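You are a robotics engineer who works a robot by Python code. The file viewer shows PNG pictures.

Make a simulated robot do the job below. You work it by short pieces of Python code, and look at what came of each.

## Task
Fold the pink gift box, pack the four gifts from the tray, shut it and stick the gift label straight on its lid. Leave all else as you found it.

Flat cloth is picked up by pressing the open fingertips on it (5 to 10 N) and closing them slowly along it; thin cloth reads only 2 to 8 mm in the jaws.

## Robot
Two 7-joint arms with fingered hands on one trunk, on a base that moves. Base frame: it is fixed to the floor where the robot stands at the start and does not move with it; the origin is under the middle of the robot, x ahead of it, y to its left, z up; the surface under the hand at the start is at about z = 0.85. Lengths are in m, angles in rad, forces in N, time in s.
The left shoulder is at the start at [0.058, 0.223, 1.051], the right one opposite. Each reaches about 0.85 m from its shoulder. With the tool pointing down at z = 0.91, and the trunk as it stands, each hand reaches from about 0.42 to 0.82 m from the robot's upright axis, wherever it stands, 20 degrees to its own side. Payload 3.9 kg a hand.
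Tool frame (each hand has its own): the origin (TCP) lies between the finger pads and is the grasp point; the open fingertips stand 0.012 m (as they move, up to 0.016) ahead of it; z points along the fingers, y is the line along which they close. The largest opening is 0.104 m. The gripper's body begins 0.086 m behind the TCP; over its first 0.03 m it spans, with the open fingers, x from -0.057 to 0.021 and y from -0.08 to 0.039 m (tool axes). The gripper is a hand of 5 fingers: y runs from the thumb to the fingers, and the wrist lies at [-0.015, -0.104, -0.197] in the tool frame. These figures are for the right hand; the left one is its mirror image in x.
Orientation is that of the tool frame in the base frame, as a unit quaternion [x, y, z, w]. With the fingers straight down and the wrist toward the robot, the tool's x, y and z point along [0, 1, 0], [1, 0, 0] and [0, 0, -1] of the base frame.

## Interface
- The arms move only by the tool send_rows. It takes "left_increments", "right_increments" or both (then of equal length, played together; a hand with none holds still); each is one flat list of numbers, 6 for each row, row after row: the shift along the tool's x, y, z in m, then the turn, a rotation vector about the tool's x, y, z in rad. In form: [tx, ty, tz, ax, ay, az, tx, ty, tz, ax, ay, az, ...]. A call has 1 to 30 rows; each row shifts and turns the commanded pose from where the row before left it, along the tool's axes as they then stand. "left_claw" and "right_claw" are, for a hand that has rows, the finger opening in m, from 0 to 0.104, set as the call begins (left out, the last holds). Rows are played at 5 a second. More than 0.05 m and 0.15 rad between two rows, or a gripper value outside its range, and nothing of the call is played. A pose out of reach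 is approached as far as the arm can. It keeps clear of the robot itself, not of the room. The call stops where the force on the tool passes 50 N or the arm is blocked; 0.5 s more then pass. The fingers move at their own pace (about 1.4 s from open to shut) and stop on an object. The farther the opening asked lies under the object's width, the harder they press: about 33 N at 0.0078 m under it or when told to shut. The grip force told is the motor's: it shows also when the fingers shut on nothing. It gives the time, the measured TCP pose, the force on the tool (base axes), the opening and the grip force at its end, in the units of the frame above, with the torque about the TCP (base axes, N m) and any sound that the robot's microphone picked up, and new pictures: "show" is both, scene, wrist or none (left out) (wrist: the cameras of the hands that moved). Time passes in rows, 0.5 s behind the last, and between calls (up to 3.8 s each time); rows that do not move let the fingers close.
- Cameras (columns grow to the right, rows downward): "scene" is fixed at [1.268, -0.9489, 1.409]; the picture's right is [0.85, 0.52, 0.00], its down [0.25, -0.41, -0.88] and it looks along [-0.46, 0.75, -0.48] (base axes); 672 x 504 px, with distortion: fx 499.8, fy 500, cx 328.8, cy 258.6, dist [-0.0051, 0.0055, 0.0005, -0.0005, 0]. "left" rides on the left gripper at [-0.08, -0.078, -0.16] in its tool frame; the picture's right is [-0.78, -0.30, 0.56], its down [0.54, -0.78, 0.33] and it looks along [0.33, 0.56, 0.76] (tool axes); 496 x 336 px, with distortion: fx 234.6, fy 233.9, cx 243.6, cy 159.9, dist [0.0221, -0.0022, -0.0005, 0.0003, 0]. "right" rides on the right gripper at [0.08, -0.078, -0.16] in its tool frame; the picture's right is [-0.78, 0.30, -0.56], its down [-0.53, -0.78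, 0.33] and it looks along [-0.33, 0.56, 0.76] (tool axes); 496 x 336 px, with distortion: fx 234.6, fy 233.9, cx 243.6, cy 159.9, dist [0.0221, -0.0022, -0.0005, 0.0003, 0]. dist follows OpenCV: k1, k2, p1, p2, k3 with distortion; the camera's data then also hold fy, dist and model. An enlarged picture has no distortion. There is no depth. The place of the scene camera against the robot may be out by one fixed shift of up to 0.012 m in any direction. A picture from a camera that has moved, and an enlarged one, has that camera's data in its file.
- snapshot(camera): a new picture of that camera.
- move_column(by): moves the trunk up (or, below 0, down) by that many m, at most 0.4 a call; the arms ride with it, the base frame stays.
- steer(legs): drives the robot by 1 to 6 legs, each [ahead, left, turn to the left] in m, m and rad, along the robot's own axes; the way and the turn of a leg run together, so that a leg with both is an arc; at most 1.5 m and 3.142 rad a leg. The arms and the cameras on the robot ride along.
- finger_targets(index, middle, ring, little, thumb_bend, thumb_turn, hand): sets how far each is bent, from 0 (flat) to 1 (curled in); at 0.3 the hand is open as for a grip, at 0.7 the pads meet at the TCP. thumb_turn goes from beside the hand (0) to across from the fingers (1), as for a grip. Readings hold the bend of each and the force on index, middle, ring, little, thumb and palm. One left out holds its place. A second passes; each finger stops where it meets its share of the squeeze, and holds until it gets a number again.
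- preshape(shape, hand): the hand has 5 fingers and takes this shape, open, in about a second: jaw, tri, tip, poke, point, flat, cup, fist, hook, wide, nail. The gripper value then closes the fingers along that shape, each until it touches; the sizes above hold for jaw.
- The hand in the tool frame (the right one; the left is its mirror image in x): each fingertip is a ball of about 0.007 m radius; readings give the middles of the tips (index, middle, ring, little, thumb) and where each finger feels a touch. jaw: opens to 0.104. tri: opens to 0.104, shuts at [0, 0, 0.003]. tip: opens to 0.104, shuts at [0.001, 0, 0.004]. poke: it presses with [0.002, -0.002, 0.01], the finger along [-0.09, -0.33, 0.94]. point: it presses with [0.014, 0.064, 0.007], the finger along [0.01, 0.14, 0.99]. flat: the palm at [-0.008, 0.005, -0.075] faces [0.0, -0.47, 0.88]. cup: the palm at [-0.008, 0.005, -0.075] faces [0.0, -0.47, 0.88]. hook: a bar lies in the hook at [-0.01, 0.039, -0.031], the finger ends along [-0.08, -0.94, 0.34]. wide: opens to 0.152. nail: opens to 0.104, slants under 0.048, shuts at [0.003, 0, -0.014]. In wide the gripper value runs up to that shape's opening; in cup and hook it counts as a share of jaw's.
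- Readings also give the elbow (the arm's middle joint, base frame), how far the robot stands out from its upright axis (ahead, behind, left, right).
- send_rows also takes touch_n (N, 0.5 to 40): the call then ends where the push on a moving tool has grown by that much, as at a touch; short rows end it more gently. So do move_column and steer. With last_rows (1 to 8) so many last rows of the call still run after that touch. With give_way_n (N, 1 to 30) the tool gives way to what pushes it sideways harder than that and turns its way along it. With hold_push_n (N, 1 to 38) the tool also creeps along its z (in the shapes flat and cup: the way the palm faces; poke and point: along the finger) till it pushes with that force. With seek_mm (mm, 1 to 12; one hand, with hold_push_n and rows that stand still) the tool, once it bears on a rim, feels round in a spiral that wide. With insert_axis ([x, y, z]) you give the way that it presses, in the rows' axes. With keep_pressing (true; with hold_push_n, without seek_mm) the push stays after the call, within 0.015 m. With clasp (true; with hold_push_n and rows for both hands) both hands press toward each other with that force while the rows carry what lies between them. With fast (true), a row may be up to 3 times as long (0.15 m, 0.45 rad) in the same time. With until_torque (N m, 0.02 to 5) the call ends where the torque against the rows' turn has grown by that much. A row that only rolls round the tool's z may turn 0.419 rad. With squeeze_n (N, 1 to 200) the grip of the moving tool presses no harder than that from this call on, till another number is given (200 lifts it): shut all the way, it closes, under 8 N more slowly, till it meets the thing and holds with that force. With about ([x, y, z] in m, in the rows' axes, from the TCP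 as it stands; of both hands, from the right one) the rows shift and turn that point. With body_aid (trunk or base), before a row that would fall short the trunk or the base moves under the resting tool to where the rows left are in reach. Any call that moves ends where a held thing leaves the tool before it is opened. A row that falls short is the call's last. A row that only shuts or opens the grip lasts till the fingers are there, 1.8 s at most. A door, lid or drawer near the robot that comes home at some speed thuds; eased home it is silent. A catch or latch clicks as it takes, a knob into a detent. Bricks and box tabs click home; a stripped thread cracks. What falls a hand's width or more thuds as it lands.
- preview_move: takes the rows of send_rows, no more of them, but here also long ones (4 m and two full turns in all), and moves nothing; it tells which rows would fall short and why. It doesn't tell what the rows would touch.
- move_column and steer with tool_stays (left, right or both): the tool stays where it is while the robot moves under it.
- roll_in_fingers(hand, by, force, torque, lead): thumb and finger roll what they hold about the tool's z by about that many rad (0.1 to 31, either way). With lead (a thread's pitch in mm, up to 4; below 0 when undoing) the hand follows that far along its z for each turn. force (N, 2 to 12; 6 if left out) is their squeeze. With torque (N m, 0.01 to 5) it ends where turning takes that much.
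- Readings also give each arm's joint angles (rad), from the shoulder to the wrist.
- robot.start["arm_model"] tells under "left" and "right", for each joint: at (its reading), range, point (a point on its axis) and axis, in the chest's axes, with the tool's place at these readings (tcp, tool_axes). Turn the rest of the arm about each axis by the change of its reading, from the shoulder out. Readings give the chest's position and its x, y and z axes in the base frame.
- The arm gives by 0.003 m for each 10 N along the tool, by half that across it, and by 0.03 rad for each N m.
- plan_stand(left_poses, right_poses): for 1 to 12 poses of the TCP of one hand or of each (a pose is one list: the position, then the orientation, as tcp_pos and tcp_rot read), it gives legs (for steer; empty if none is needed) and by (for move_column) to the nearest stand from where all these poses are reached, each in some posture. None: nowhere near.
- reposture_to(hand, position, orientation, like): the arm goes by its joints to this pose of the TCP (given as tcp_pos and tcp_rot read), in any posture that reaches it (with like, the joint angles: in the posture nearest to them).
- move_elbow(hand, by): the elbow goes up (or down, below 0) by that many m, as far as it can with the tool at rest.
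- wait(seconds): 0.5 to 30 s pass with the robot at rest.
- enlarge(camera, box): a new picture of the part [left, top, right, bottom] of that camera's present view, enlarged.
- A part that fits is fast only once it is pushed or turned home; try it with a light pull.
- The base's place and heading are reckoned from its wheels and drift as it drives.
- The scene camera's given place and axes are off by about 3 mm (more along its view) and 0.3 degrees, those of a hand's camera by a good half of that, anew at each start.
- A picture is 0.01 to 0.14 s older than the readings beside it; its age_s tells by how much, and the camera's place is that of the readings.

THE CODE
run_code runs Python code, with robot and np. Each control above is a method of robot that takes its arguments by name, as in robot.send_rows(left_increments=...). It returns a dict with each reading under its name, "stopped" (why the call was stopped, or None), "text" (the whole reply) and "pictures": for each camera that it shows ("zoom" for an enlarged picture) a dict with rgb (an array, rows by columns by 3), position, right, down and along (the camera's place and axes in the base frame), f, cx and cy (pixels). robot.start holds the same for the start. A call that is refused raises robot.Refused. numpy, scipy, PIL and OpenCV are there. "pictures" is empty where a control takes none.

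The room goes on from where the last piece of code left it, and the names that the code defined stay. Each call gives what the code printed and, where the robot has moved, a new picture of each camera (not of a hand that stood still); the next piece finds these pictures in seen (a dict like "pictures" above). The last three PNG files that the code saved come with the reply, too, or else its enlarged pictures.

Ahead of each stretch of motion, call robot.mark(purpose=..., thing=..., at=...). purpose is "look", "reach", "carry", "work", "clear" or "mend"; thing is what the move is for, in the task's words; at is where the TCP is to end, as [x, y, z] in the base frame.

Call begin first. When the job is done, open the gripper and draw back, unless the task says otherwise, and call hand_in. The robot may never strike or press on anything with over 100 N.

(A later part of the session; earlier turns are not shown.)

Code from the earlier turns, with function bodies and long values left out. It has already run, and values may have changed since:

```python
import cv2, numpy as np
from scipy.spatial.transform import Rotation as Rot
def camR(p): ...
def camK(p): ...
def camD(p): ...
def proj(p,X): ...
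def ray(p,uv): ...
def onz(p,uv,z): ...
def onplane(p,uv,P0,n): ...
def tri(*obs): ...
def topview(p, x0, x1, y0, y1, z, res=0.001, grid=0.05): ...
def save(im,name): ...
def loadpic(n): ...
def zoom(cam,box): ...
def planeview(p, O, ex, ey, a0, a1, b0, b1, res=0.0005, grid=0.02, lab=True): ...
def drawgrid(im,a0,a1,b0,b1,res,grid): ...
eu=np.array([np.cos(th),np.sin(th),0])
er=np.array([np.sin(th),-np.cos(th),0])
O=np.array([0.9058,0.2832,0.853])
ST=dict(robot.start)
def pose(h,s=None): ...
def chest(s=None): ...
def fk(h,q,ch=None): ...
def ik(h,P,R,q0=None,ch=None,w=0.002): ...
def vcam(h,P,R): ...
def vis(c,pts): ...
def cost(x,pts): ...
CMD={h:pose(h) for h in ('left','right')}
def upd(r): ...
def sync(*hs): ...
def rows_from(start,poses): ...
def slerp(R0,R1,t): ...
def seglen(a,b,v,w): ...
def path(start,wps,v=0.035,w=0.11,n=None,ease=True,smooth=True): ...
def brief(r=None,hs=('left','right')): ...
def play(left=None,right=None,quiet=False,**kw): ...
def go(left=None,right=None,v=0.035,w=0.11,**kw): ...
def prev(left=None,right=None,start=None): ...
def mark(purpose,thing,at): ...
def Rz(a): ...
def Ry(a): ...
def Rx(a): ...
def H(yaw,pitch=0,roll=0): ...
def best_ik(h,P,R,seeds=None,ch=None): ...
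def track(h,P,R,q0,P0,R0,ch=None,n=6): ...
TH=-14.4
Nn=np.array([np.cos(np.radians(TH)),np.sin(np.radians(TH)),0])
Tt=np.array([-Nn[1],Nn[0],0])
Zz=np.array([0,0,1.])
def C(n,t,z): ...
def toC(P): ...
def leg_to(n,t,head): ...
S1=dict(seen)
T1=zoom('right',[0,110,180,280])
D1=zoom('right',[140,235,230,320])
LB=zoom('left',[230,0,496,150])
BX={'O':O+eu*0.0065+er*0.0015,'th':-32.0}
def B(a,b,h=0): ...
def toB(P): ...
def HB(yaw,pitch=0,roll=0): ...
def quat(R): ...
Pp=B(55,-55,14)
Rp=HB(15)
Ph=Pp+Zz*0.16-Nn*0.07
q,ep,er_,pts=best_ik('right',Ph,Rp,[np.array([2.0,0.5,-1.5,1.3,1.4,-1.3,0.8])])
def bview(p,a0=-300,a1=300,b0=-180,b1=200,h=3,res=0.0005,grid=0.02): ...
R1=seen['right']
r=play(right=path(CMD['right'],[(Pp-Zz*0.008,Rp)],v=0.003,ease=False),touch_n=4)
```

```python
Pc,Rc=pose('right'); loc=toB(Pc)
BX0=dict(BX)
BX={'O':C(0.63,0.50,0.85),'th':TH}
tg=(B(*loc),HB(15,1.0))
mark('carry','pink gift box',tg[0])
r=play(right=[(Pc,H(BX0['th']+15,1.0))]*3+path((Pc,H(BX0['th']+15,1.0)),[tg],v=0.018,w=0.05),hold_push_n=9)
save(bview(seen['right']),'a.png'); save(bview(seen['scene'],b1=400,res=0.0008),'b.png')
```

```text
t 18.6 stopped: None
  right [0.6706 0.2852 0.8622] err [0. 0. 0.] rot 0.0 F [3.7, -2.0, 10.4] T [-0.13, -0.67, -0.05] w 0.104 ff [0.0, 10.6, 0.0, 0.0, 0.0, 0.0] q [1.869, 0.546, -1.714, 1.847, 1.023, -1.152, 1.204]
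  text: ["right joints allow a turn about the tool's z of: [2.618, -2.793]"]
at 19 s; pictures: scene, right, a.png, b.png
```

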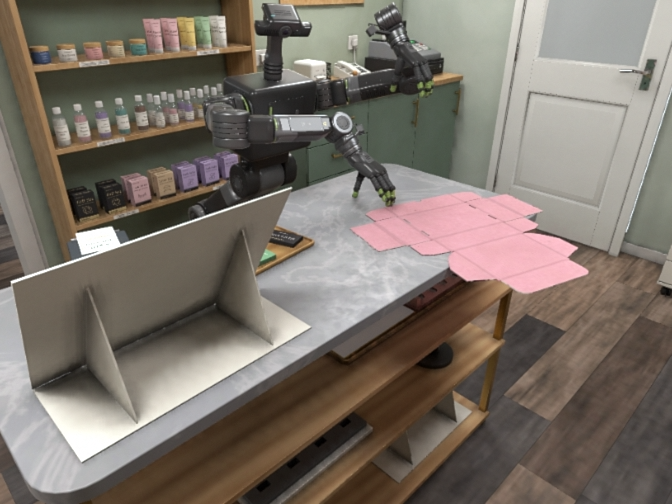

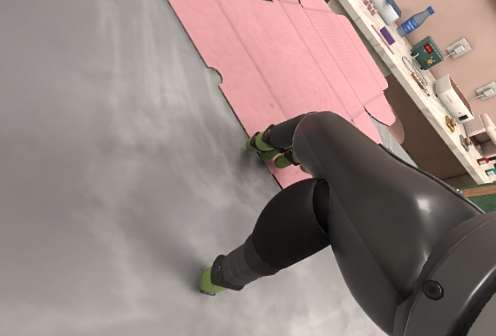

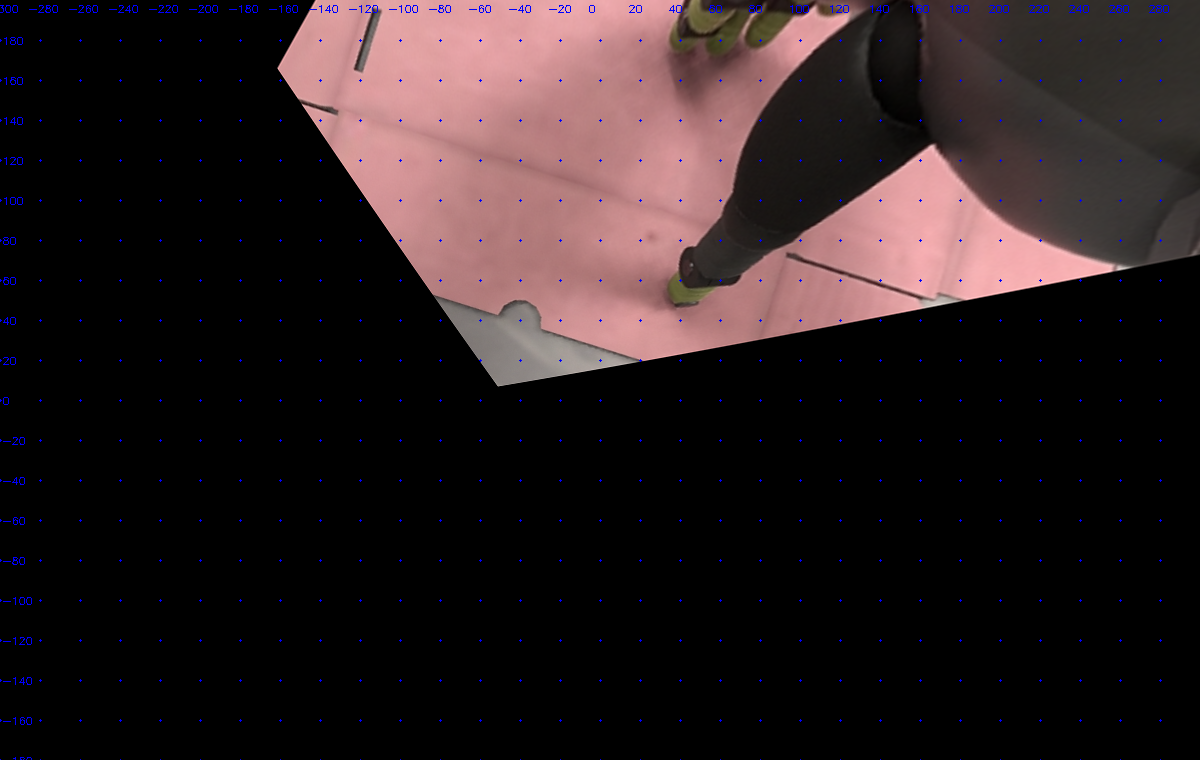

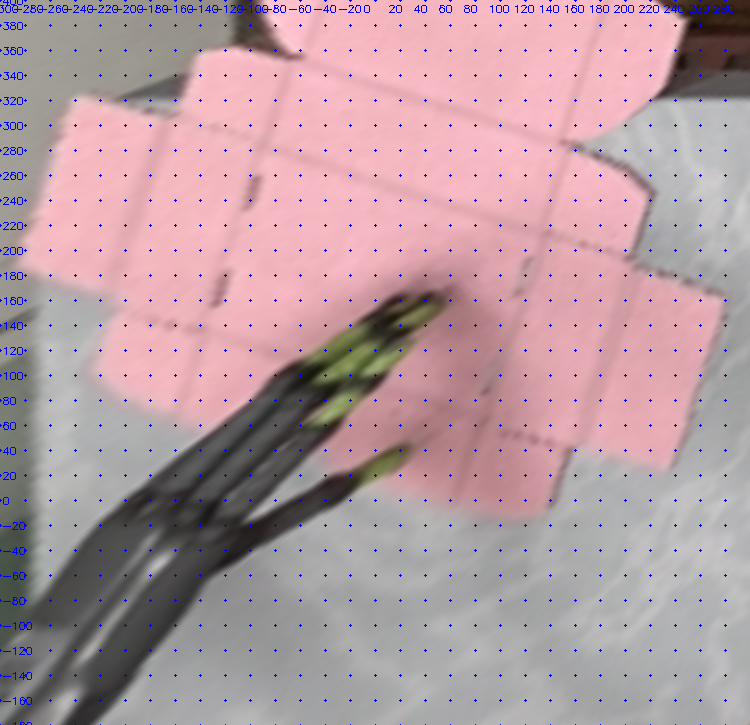

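```python
BX=dict(BX0)
def snap(cam): return robot.snapshot(camera=cam)['pictures'][cam]
def zoomat(cam,P,half=40,pic=None):
    c=pic or snap(cam); uv=proj(c,P)[0]; hh,ww=c['rgb'].shape[:2]
    hx=half; hy=half*hh/ww
    u=np.clip(uv[0],hx,ww-hx); v=np.clip(uv[1],hy,hh-hy)
    return zoom(cam,[int(u-hx),int(v-hy),int(u+hx),int(v+hy)])
def tips(h,s=None):
    s=s or ST; p,R=pose(h,s); return p+np.array(s[h+'_fingertips'])@R.T
print(toB(tips('right')), ST['right_fingertips'])
z=zoomat('scene',pose('right')[0]+Zz*0.01,28); save(z['rgb'],'a.png')
z=zoomat('left',pose('right')[0]+Zz*0.01,60); save(z['rgb'],'b.png')
z=zoomat('right',tips('right')[1],40); save(z['rgb'],'c.png')
```

```text
[[  85.5552 -161.3939   11.4201]
 [  98.694  -150.2104   11.3189]
 [ 113.6447 -143.1114   14.0486]
 [ 126.6044 -136.6353   33.1242]
 [ 154.1821 -257.6351    8.2053]] [[0.0055, 0.0577, 0.0031], [-0.0116, 0.06, 0.0032], [-0.028, 0.058, 0.0003], [-0.0423, 0.0572, -0.0189], [-0.0002, -0.0604, 0.0016]]
at 19 s; pictures: a.png, b.png, c.png
```

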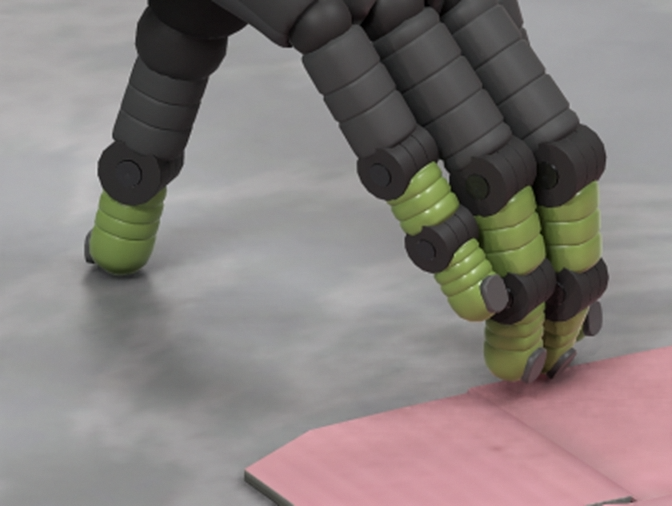

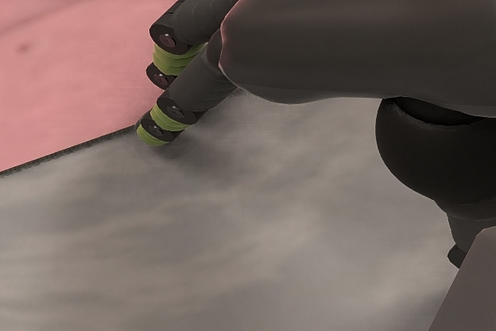

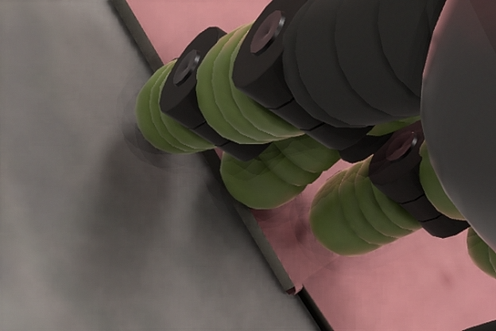

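```python
mark('mend','pink gift box',Pp)
Pn,Rn=pose('right')
go(right=[(Pn+Zz*0.018+Nn*0.01,Rn),(B(50,-52,35),HB(12))],quiet=True)
r=upd(robot.preshape(shape='wide',hand='right')); brief(r,['right']); print(r['right_fingertips'],r['right_bend'])
print(toB(tips('right')))
z=zoomat('scene',pose('right')[0]+Zz*0.01,36); save(z['rgb'],'a.png')
```

```text
t 21.6 stopped: None
  right [0.8372 0.2618 0.8741] err [ -2.7  -1.8 -10.9] rot 0.031 F [0.2, -0.3, 0.2] T [-0.02, 0.03, -0.02] w 0.1502 ff [0.0, 0.0, 0.0, 0.1, 0.0, 0.1] q [1.815, 0.068, -1.649, 0.819, 1.178, -1.183, 0.955]
[[0.0069, 0.0823, -0.0142], [-0.0106, 0.0817, -0.0117], [-0.0277, 0.0798, -0.0123], [-0.0455, 0.0739, -0.033], [-0.0017, -0.082, -0.0144]] [0.14, 0.17, 0.16, 0.05, 0.0, 1.0]
[[  28.96     26.0759   35.9035]
 [  46.2469   29.0548   33.6339]
 [  63.3566   30.7566   34.4943]
 [  81.6235   29.1922   55.566 ]
 [  71.3644 -132.8148   40.8116]]
at 22 s; pictures: scene, right, a.png
```

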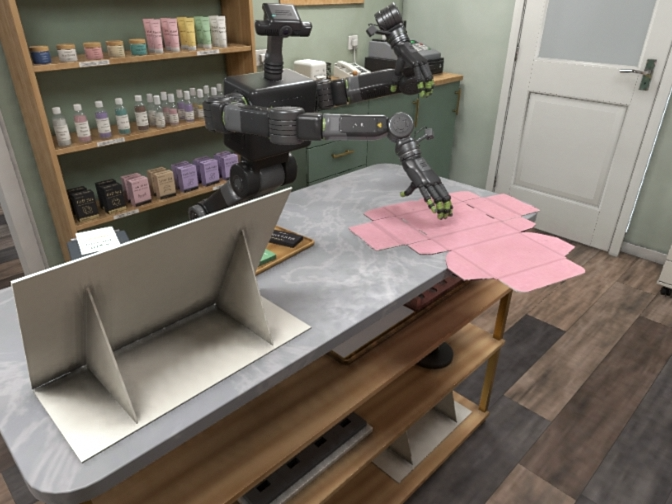

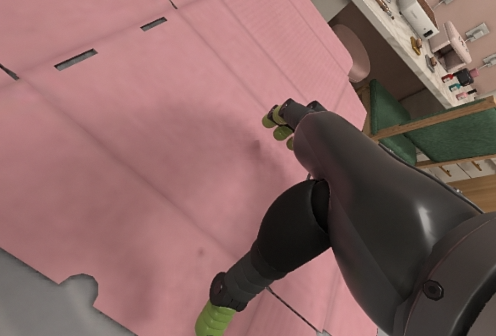

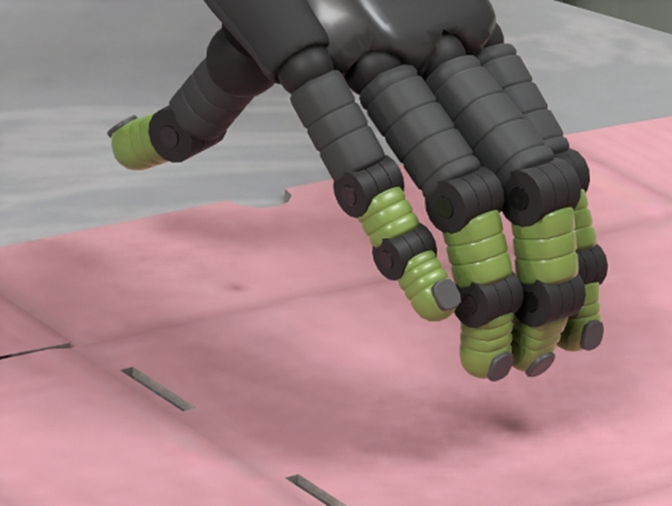

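```python
sync('right')
r=upd(robot.finger_targets(index=0.0,middle=0.0,ring=0.0,little=0.0,hand='right')); brief(r,['right']); print(r['right_fingertips'],r['right_bend'])
print(toB(tips('right')))
z=zoomat('scene',pose('right')[0]+Zz*0.01,40); save(z['rgb'],'a.png')
save(bview(snap('right')),'b.png')
```

```text
t 22.9 stopped: None
  right [0.8372 0.2617 0.874 ] err [ 0.  -0.1 -0.1] rot 0.0 F [0.9, 0.5, -1.2] T [-0.01, -0.01, -0.03] w 0.165 ff [0.0, 0.0, 0.0, 0.1, 0.1, 0.0] q [1.815, 0.068, -1.649, 0.819, 1.178, -1.183, 0.955]
[[0.0115, 0.0961, -0.0239], [-0.0107, 0.0984, -0.0137], [-0.0324, 0.0967, -0.0239], [-0.0525, 0.0766, -0.0367], [-0.0013, -0.083, -0.015]] [0.0, 0.06, 0.01, 0.0, 0.0, 1.0]
[[  21.5183   38.9126   45.0565]
 [  42.9387   45.5102   35.0662]
 [  64.3371   48.6003   45.5724]
 [  87.9316   33.429    59.1735]
 [  71.2542 -133.8078   41.3345]]
at 23 s; pictures: scene, right, a.png, b.png
```

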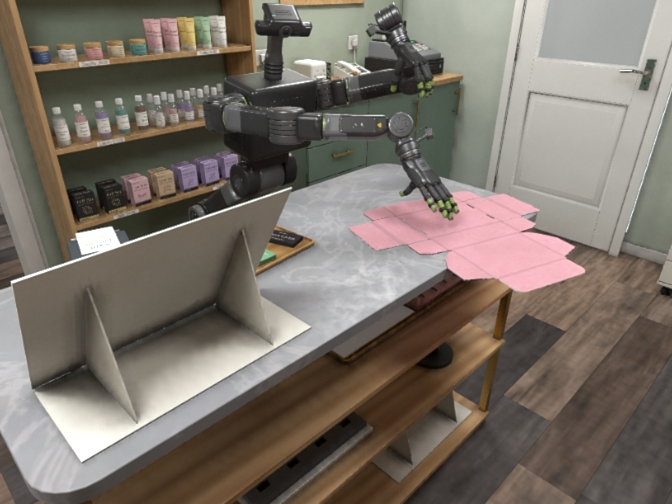

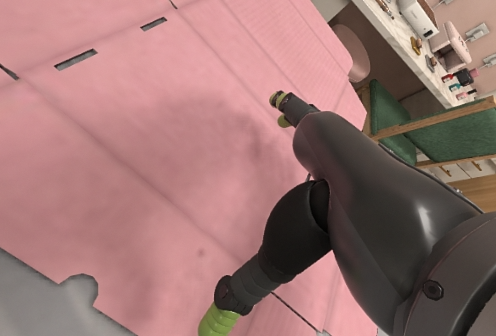

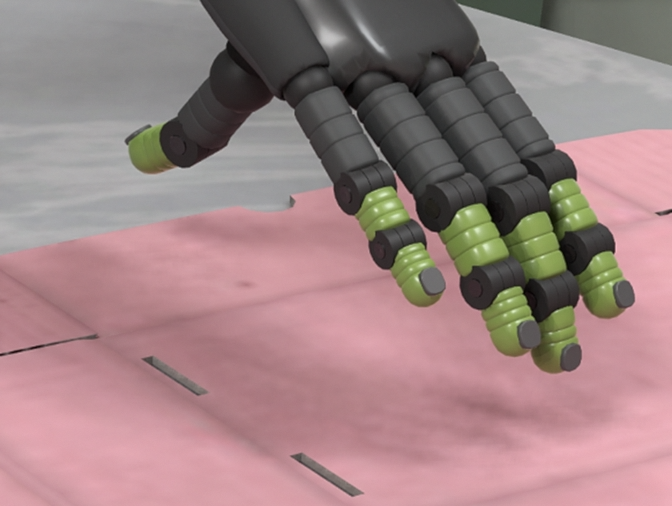

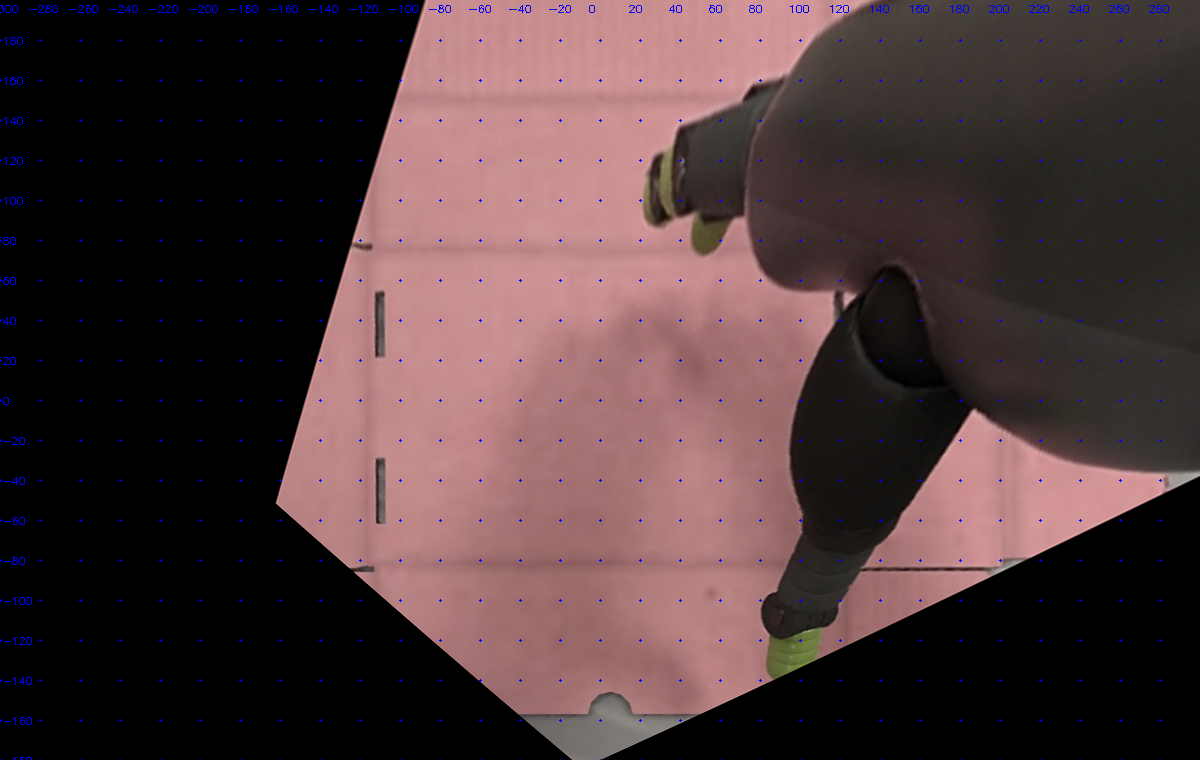

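```python
BX['O']=B(4,-6,0); BX0=dict(BX)
mark('carry','pink gift box',C(0.58,0.45,0.846))
go(right=[(B(47,-45,3),HB(12,0.3))],v=0.015,quiet=True)
r=play(right=path(CMD['right'],[(B(47,-45,-12),HB(12,0.3))],v=0.003,ease=False),touch_n=4)
Pc,Rc=pose('right'); loc=toB(Pc); print(loc)
BX={'O':C(0.63,0.50,0.85),'th':TH}
tg=(B(*loc),HB(12,0.3))
r=play(right=[(Pc,Rc)]*3+path((Pc,Rc),[tg],v=0.018,w=0.05),hold_push_n=8)
save(bview(snap('right')),'a.png'); save(bview(snap('scene'),b1=400,res=0.0008),'b.png')
```

```text
t 25.5 stopped: stopped in row 6 (right hand): the force on the tool changed by as much as was asked; the commanded pose now lies on the row's line, as far along as the tool got
  right [0.8401 0.2635 0.8452] err [0. 0. 0.] rot 0.0 F [0.9, 0.4, 1.8] T [0.04, 0.19, -0.04] w 0.1654 ff [0.0, 0.0, 0.0, 0.0, 1.8, 0.1] q [1.785, 0.079, -1.707, 0.852, 1.15, -1.112, 1.023]
  text: ["right joints allow a turn about the tool's z of: [0.524, -1.047]", "stopped in row 6 (right hand): the force on the tool changed by as much as was asked; the commanded pose now lies on the row's line, as far along as the tool got"]
[ 46.0109 -45.7747  -4.8   ]
t 28.8 stopped: None
  right [0.6804 0.2957 0.8413] err [0. 0. 0.] rot 0.0 F [2.7, 0.3, 8.8] T [0.03, 0.72, -0.03] w 0.1658 ff [0.0, 0.1, 0.0, 0.0, 8.1, 0.1] q [1.812, 0.478, -1.686, 1.766, 1.019, -1.208, 1.22]
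  text: ["right joints allow a turn about the tool's z of: [2.443, -2.618]"]
at 29 s; pictures: scene, right, a.png, b.png
```

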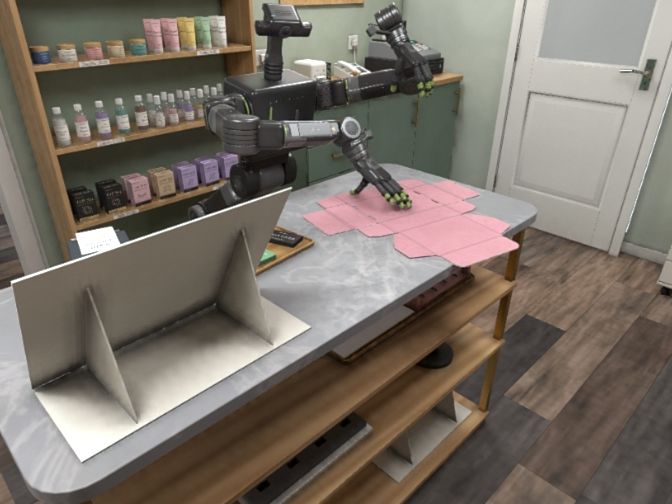

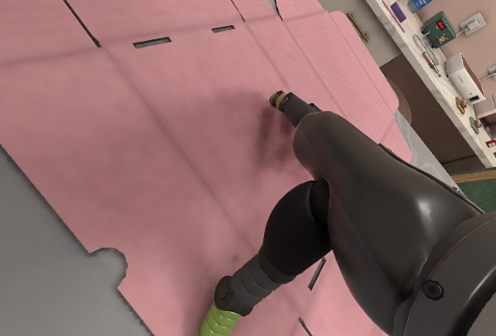

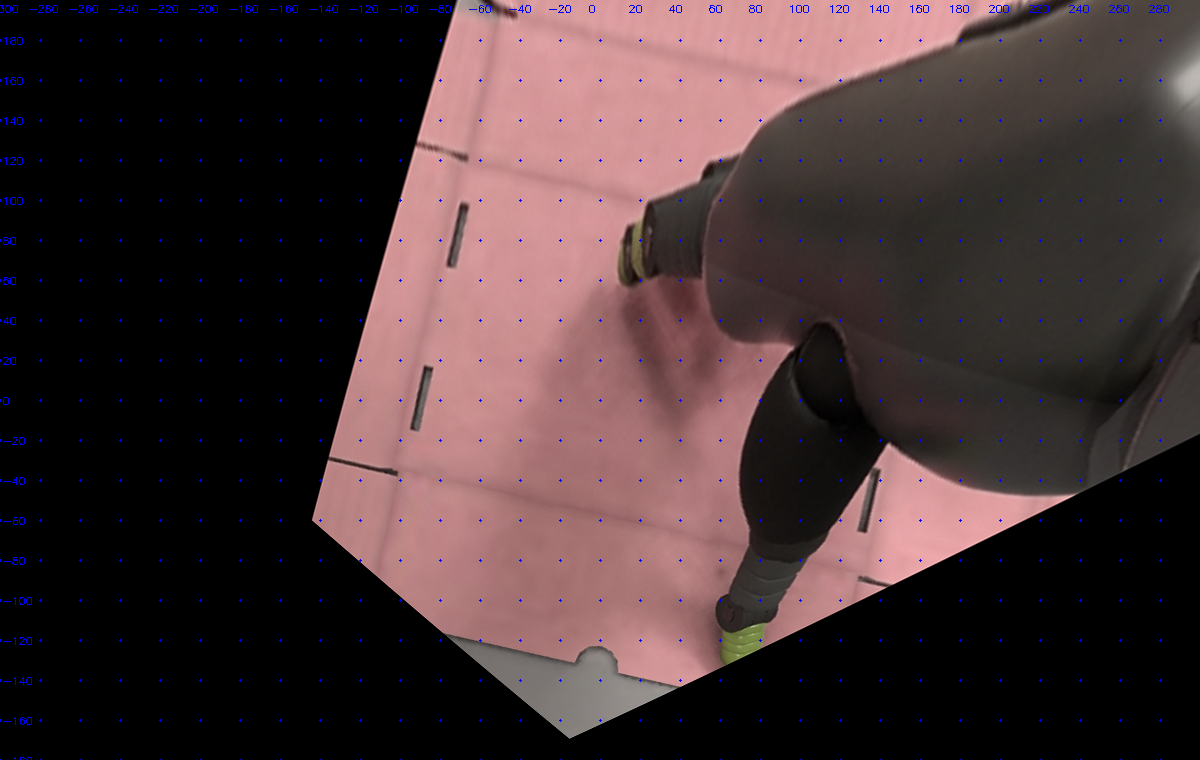

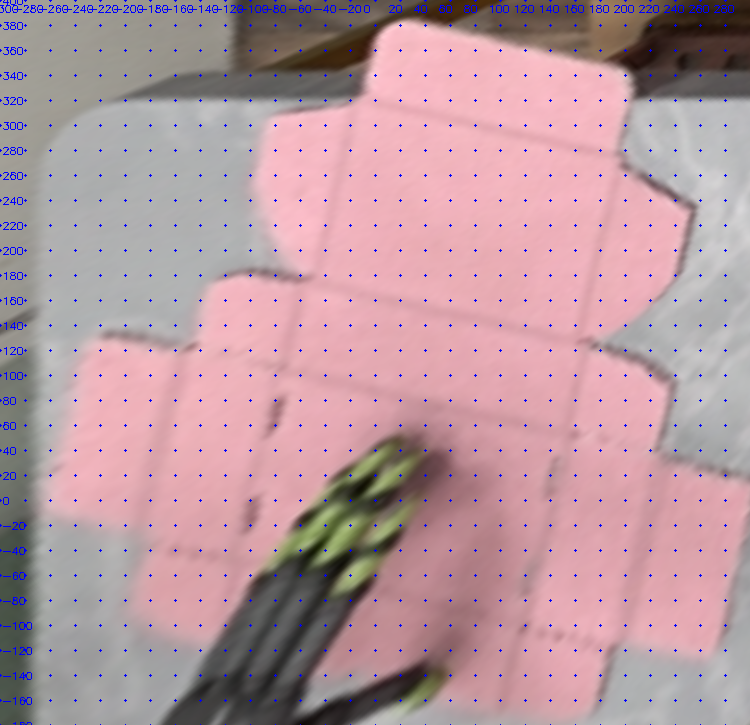

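```python
def fitblank(obs,h=3):
    # obs: list of (pic,uv,(a,b)) -> rigid fit of the blank pose
    W=np.array([onz(p,uv,0.85+h/1000)[0] for p,uv,_ in obs])[:,:2]
    M=np.array([(b/1000,-a/1000) for _,_,(a,b) in obs])
    wc,mc=W.mean(0),M.mean(0); Hh=(M-mc).T@(W-wc)
    th=np.arctan2(Hh[0,1]-Hh[1,0],Hh[0,0]+Hh[1,1]); R2=np.array([[np.cos(th),-np.sin(th)],[np.sin(th),np.cos(th)]])
    o=wc-R2@mc; res=(W-(M@R2.T+o))*1000
    return {'O':np.r_[o,0.85],'th':float(np.degrees(th))},res
pr=snap('right')
cur,res=fitblank([(pr,(153,42),(-112.7,-40.7)),(pr,(223,28.5),(-112.7,40.7)),(pr,(317,275),(112.7,-40.7))]); print(cur,toC(cur['O']),res)
tp=tips('right'); print(toB(tp))
Pc,Rc=pose('right'); thumb=tp[4]
dz=tp[1][2]-tp[4][2]; ang=np.degrees(dz/0.18)+0.5; print('pitch change',ang)
Rr=Rot.from_rotvec(Rc[:,0]*np.radians(ang)).as_matrix()
if (Rr@(tp[1]-thumb))[2]>(tp[1]-thumb)[2]: Rr=Rr.T
P1=thumb+Rr@(Pc-thumb); R1_=Rr@Rc
want={'O':C(0.63,0.50,0.85),'th':TH}
Rw=Rz(want['th']-cur['th']); P2=want['O']+Rw@(P1-cur['O']); R2_=Rw@R1_
print(toC(P1),toC(P2))
mark('carry','pink gift box',P2)
r=play(right=path((Pc,Rc),[(P1,R1_)],n=3,ease=False)+[(P1,R1_)]+path((P1,R1_),[(P2,R2_)],v=0.012,w=0.035),hold_push_n=9)
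save(bview(snap('right')),'a.png')
```

```text
{'O': array([0.7414, 0.2937, 0.85  ]), 'th': -27.563833157478367} [0.6451 0.4688 0.85  ] [[ 0.3682  1.4305]
 [ 2.0712  1.4747]
 [-2.4394 -2.9051]]
[[  13.0292   47.2631   14.3814]
 [  32.6396   61.742    10.3996]
 [  55.8369   57.0135   14.3839]
 [  79.6648   41.6585   27.3576]
 [  62.9599 -126.3001    7.8127]]
pitch change 1.3234497633496884
[0.5851 0.4555 0.8394] [0.5746 0.4734 0.8394]
t 31.7 stopped: None
  right [0.6737 0.3144 0.842 ] err [0. 0. 0.] rot 0.0 F [2.3, -1.5, 9.8] T [-0.06, 0.13, -0.17] w 0.1657 ff [0.0, 3.5, 0.1, 0.0, 5.7, 0.1] q [1.799, 0.483, -1.67, 1.763, 1.084, -1.107, 1.0]
  text: ["right joints allow a turn about the tool's z of: [2.793, -2.443]"]
at 32 s; pictures: scene, right, a.png
```

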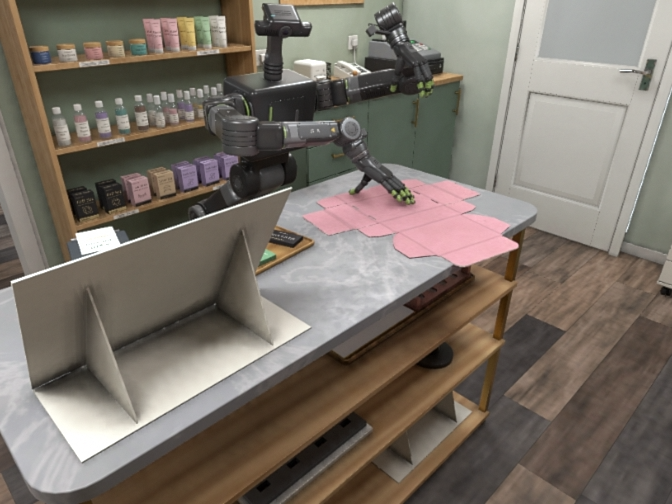

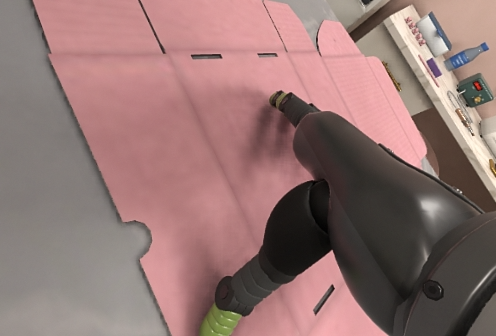

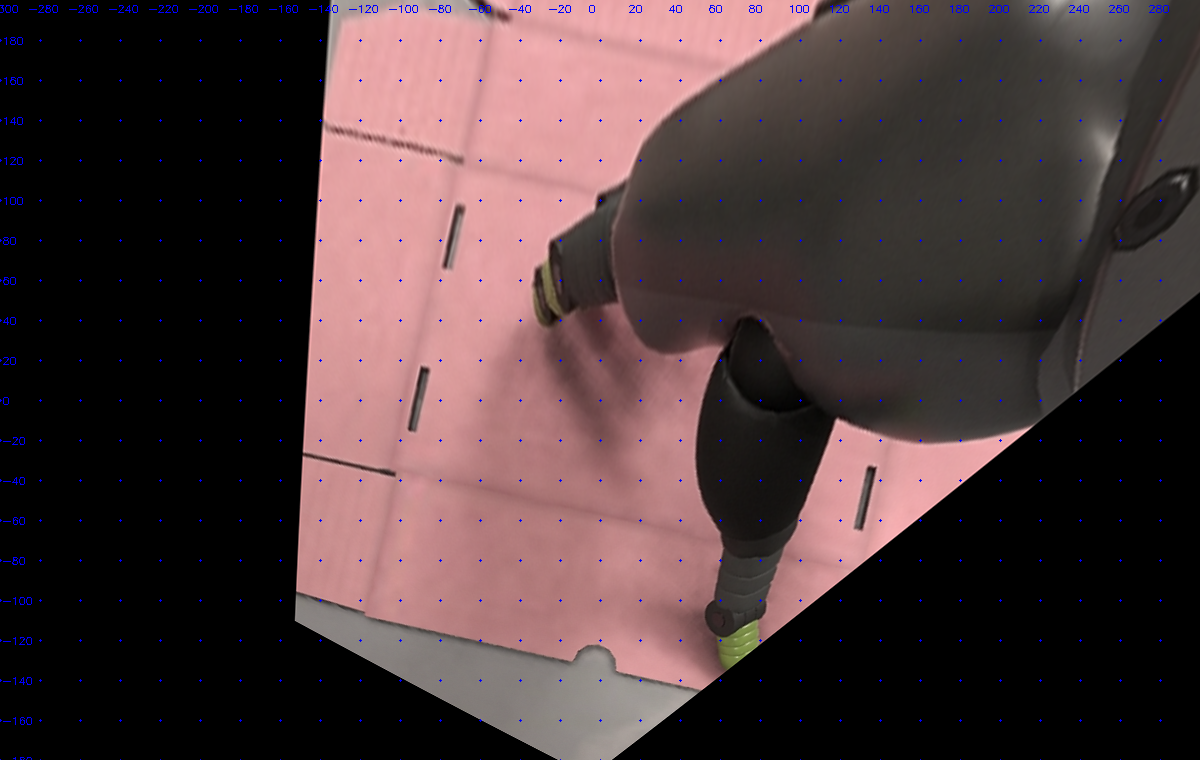

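```python
pr=snap('right')
BX,res=fitblank([(pr,(206,56.5),(-112.7,-40.7)),(pr,(267.5,55),(-112.7,40.7)),(pr,(324,299.5),(112.7,-40.7))]); print(BX,toC(BX['O']),res)
mark('reach','pink gift box floor (hold down)',B(-70,35,13))
r=upd(robot.preshape(shape='poke',hand='left')); sync('left'); print(r['left_fingertips'],r['left_bend'])
Pc,Rc=pose('right')
wr=[(Pc+Zz*0.04,Rc),(B(85,-130,75),HB(20,5))]
wl=[(B(-130,-10,150),HB(-15,8)),(B(-70,35,35),HB(-30,12))]
n=max(len(path(CMD['right'],wr)),len(path(CMD['left'],wl)))
pl,pr_=path(CMD['left'],wl,n=n),path(CMD['right'],wr,n=n)
prev(left=pl,right=pr_)
r=play(left=pl,right=pr_)
r=upd(robot.preshape(shape='nail',hand='right')); sync(); print(r['right_fingertips'],r['right_bend'],r['right_grip_width'])
print(toB(tips('left')))
```

```text
{'O': array([0.7423, 0.2954, 0.85  ]), 'th': -26.849095156230717} [0.6456 0.4707 0.85  ] [[-0.3571  1.4349]
 [ 1.8613  0.5045]
 [-1.5042 -1.9394]]
[[-0.0019, 0.0024, 0.0038], [0.0088, -0.0027, -0.0444], [0.025, -0.0079, -0.0502], [0.0377, -0.008, -0.0557], [-0.0123, 0.0002, -0.0383]] [0.7, 0.92, 0.92, 0.92, 1.0, 0.9]
preview: every row is in reach
left fingertips at the last pose, as now bent (base frame): [[0.804, 0.339, 0.882], [0.805, 0.357, 0.929], [0.815, 0.371, 0.933], [0.825, 0.379, 0.939], [0.789, 0.342, 0.923]]
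right fingertips at the last pose, as now bent (base frame): [[0.682, 0.28, 0.952], [0.689, 0.257, 0.947], [0.678, 0.236, 0.952], [0.655, 0.218, 0.963], [0.503, 0.285, 0.928]]
t 34.5 stopped: stopped in row 4 (right hand): the held thing left the tool; the commanded pose is now the measured one
  left [0.6837 0.521  1.1047] err [0. 0. 0.] rot 0.0 F [-0.5, -0.5, -0.3] T [-0.01, -0.03, 0.01] w 0.0 ff [0.0, 0.1, 0.0, 0.0, 0.0, 0.0] q [1.97, 0.74, -1.037, 1.796, 1.333, -1.805, 0.876]
  right [0.6718 0.3162 0.858 ] err [0. 0. 0.] rot 0.0 F [-1.1, 0.7, -0.1] T [-0.02, 0.0, -0.03] w 0.1654 ff [0.1, 0.1, 0.0, 0.0, 0.1, 0.0] q [1.815, 0.489, -1.648, 1.772, 1.11, -1.126, 0.981]
  text: ["left joints allow a turn about the tool's z of: [2.094, -2.094]", "right joints allow a turn about the tool's z of: [2.618, -2.443]", 'stopped in row 4 (right hand): the held thing left the tool; the commanded pose is now the measured one']
[[0.0005, 0.0625, 0.0003], [-0.0087, -0.0036, -0.0419], [-0.0251, -0.0064, -0.0516], [-0.0366, -0.008, -0.0557], [0.0008, -0.0639, -0.0009]] [0.27, 0.9, 0.92, 0.92, 0.3, 0.97] 0.0966
[[-173.0458 -151.3941  250.0365]
 [-183.5092 -159.0179  299.4406]
 [-199.4372 -163.9369  307.6791]
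 [-210.8608 -167.8083  315.0558]
 [-169.0093 -155.5645  293.6643]]
at 36 s; pictures: scene, right, left
```

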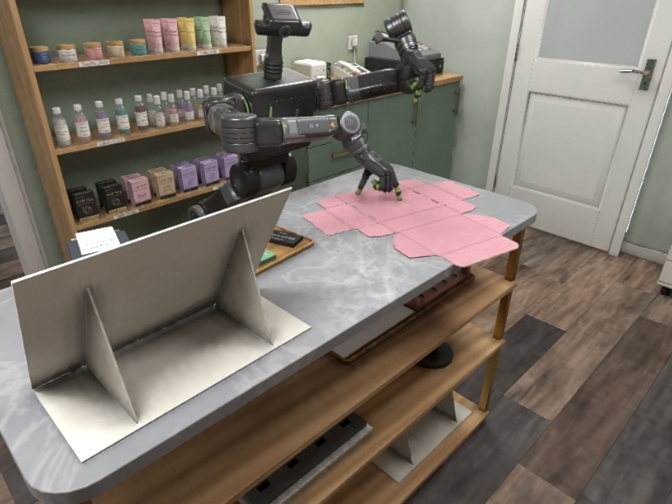

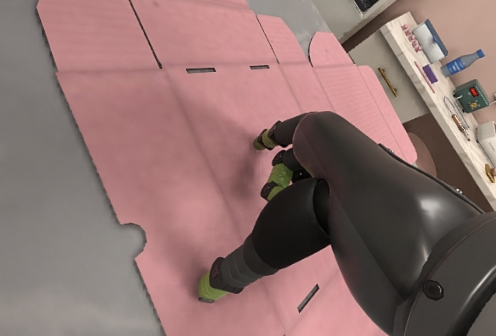

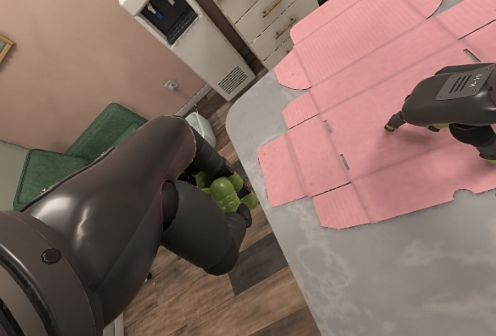

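```python
brief(); Pc,Rc=pose('right')
wr=[(Pc+Zz*0.035,Rc),(B(85,-130,70),HB(20,5))]
wl=[(B(-130,-40,150),HB(-15,8)),(B(-70,35,35),HB(-30,12))]
r=go(left=wl,right=wr,right_claw=0.045)
print(r['right_fingertips'],r['right_bend'],r['right_grip_width'])
if not r['stopped']:
    save(zoomat('scene',pose('right')[0],22)['rgb'],'a.png')
    save(zoomat('left',pose('right')[0],45)['rgb'],'b.png')
    save(zoomat('right',pose('right')[0],55)['rgb'],'c.png')
```

```text
t 35.4 stopped: None
  left [0.6851 0.5205 1.1029] err [0. 0. 0.] rot 0.0 F [-0.3, 0.1, 0.5] T [-0.02, 0.01, 0.02] w 0.0 ff [0.0, 0.0, 0.0, 0.1, 0.0, 0.1] q [1.97, 0.733, -1.038, 1.785, 1.333, -1.808, 0.869]
  right [0.6743 0.3153 0.8593] err [0. 0. 0.] rot 0.0 F [0.1, -0.1, 5.8] T [0.06, -0.07, 0.04] w 0.0966 ff [3.3, 0.0, 0.1, 0.1, 2.6, 0.0] q [1.815, 0.489, -1.646, 1.768, 1.11, -1.122, 0.979]
t 39.5 stopped: None
  left [0.8025 0.3398 0.888 ] err [-2.7 -2.2  3. ] rot 0.006 F [0.0, 0.3, 0.5] T [0.01, -0.02, 0.02] w 0.0 ff [0.0, 0.0, 0.0, 0.0, 0.0, 0.0] q [1.508, 0.431, -1.147, 1.318, 1.23, -0.969, 0.063]
  right [0.588  0.2768 0.9185] err [ 0.  -1.5 -1.5] rot 0.006 F [0.6, -0.2, -0.2] T [0.01, 0.01, 0.02] w 0.0451 ff [0.0, 0.1, 0.0, 0.1, 0.0, 0.0] q [1.948, 0.653, -1.6, 2.185, 1.04, -1.454, 1.456]
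  text: ["left joints allow a turn about the tool's z of: [1.047, -2.269]", "right joints allow a turn about the tool's z of: [2.269, -4.014]"]
[[0.001, 0.0296, -0.0133], [-0.009, -0.0036, -0.0474], [-0.0245, -0.0065, -0.0548], [-0.0365, -0.0073, -0.0618], [0.0011, -0.03, -0.0154]] [0.62, 0.93, 0.95, 0.96, 0.4, 1.0] 0.0451
at 40 s; pictures: scene, right, left, a.png, b.png, c.png
```

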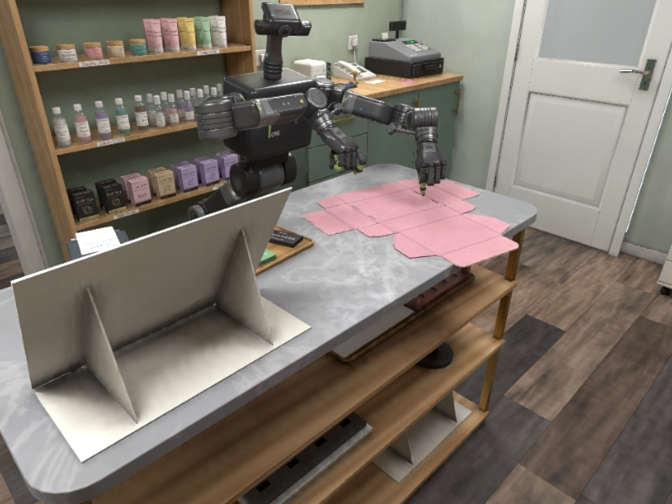

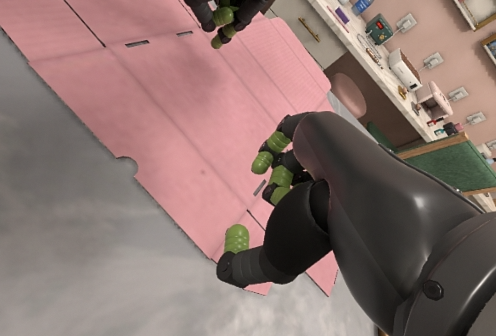

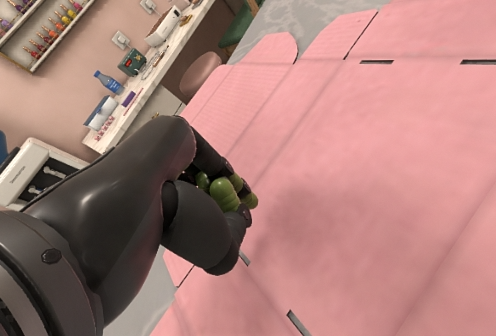

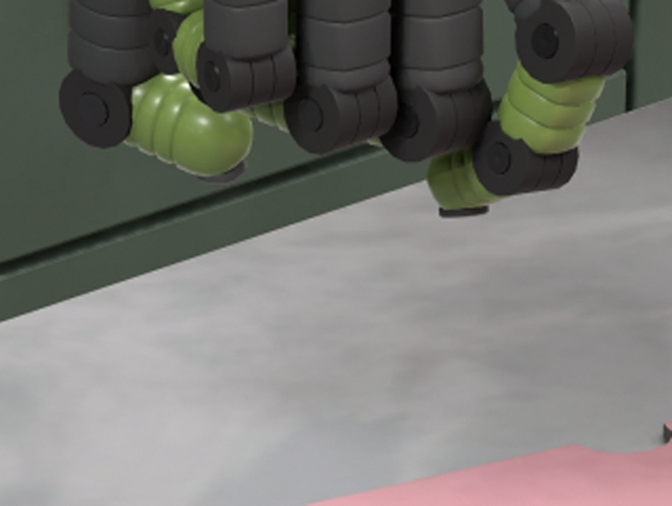

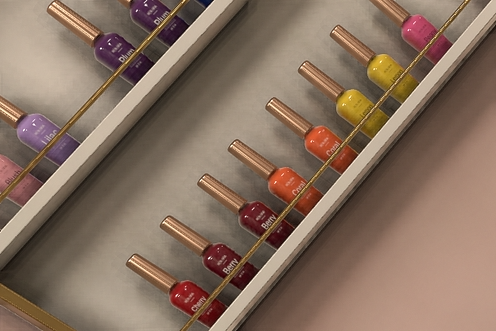

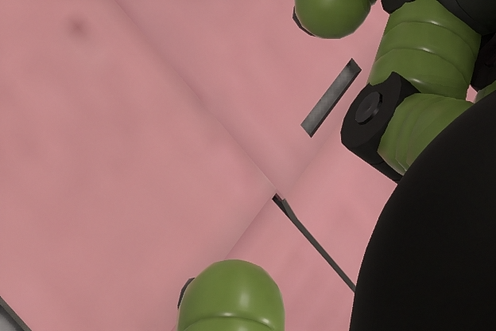

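```python
pr=snap('right'); pl=snap('left'); ps=snap('scene')
save(np.vstack([bview(pr,-200,280,-180,120),bview(pl,-200,280,-120,180)]),'b.png')
zs=zoomat('scene',pose('right')[0]-pose('right')[1][:,2]*0.02,56)
SC_OFF=Nn*0.010-Tt*0.008
def sc(p):
    p=dict(p); p['position']=np.array(p['position'])+SC_OFF; return p
Pc,Rc=pose('right')
save(planeview(sc(zs),Pc,Rc[:,1],-Rc[:,2],-0.08,0.08,-0.03,0.10,0.00016,0.01),'a.png')
save(bview(sc(ps),b1=400,res=0.0007),'c.png')
```

```text
at 40 s; pictures: b.png, a.png, c.png
```

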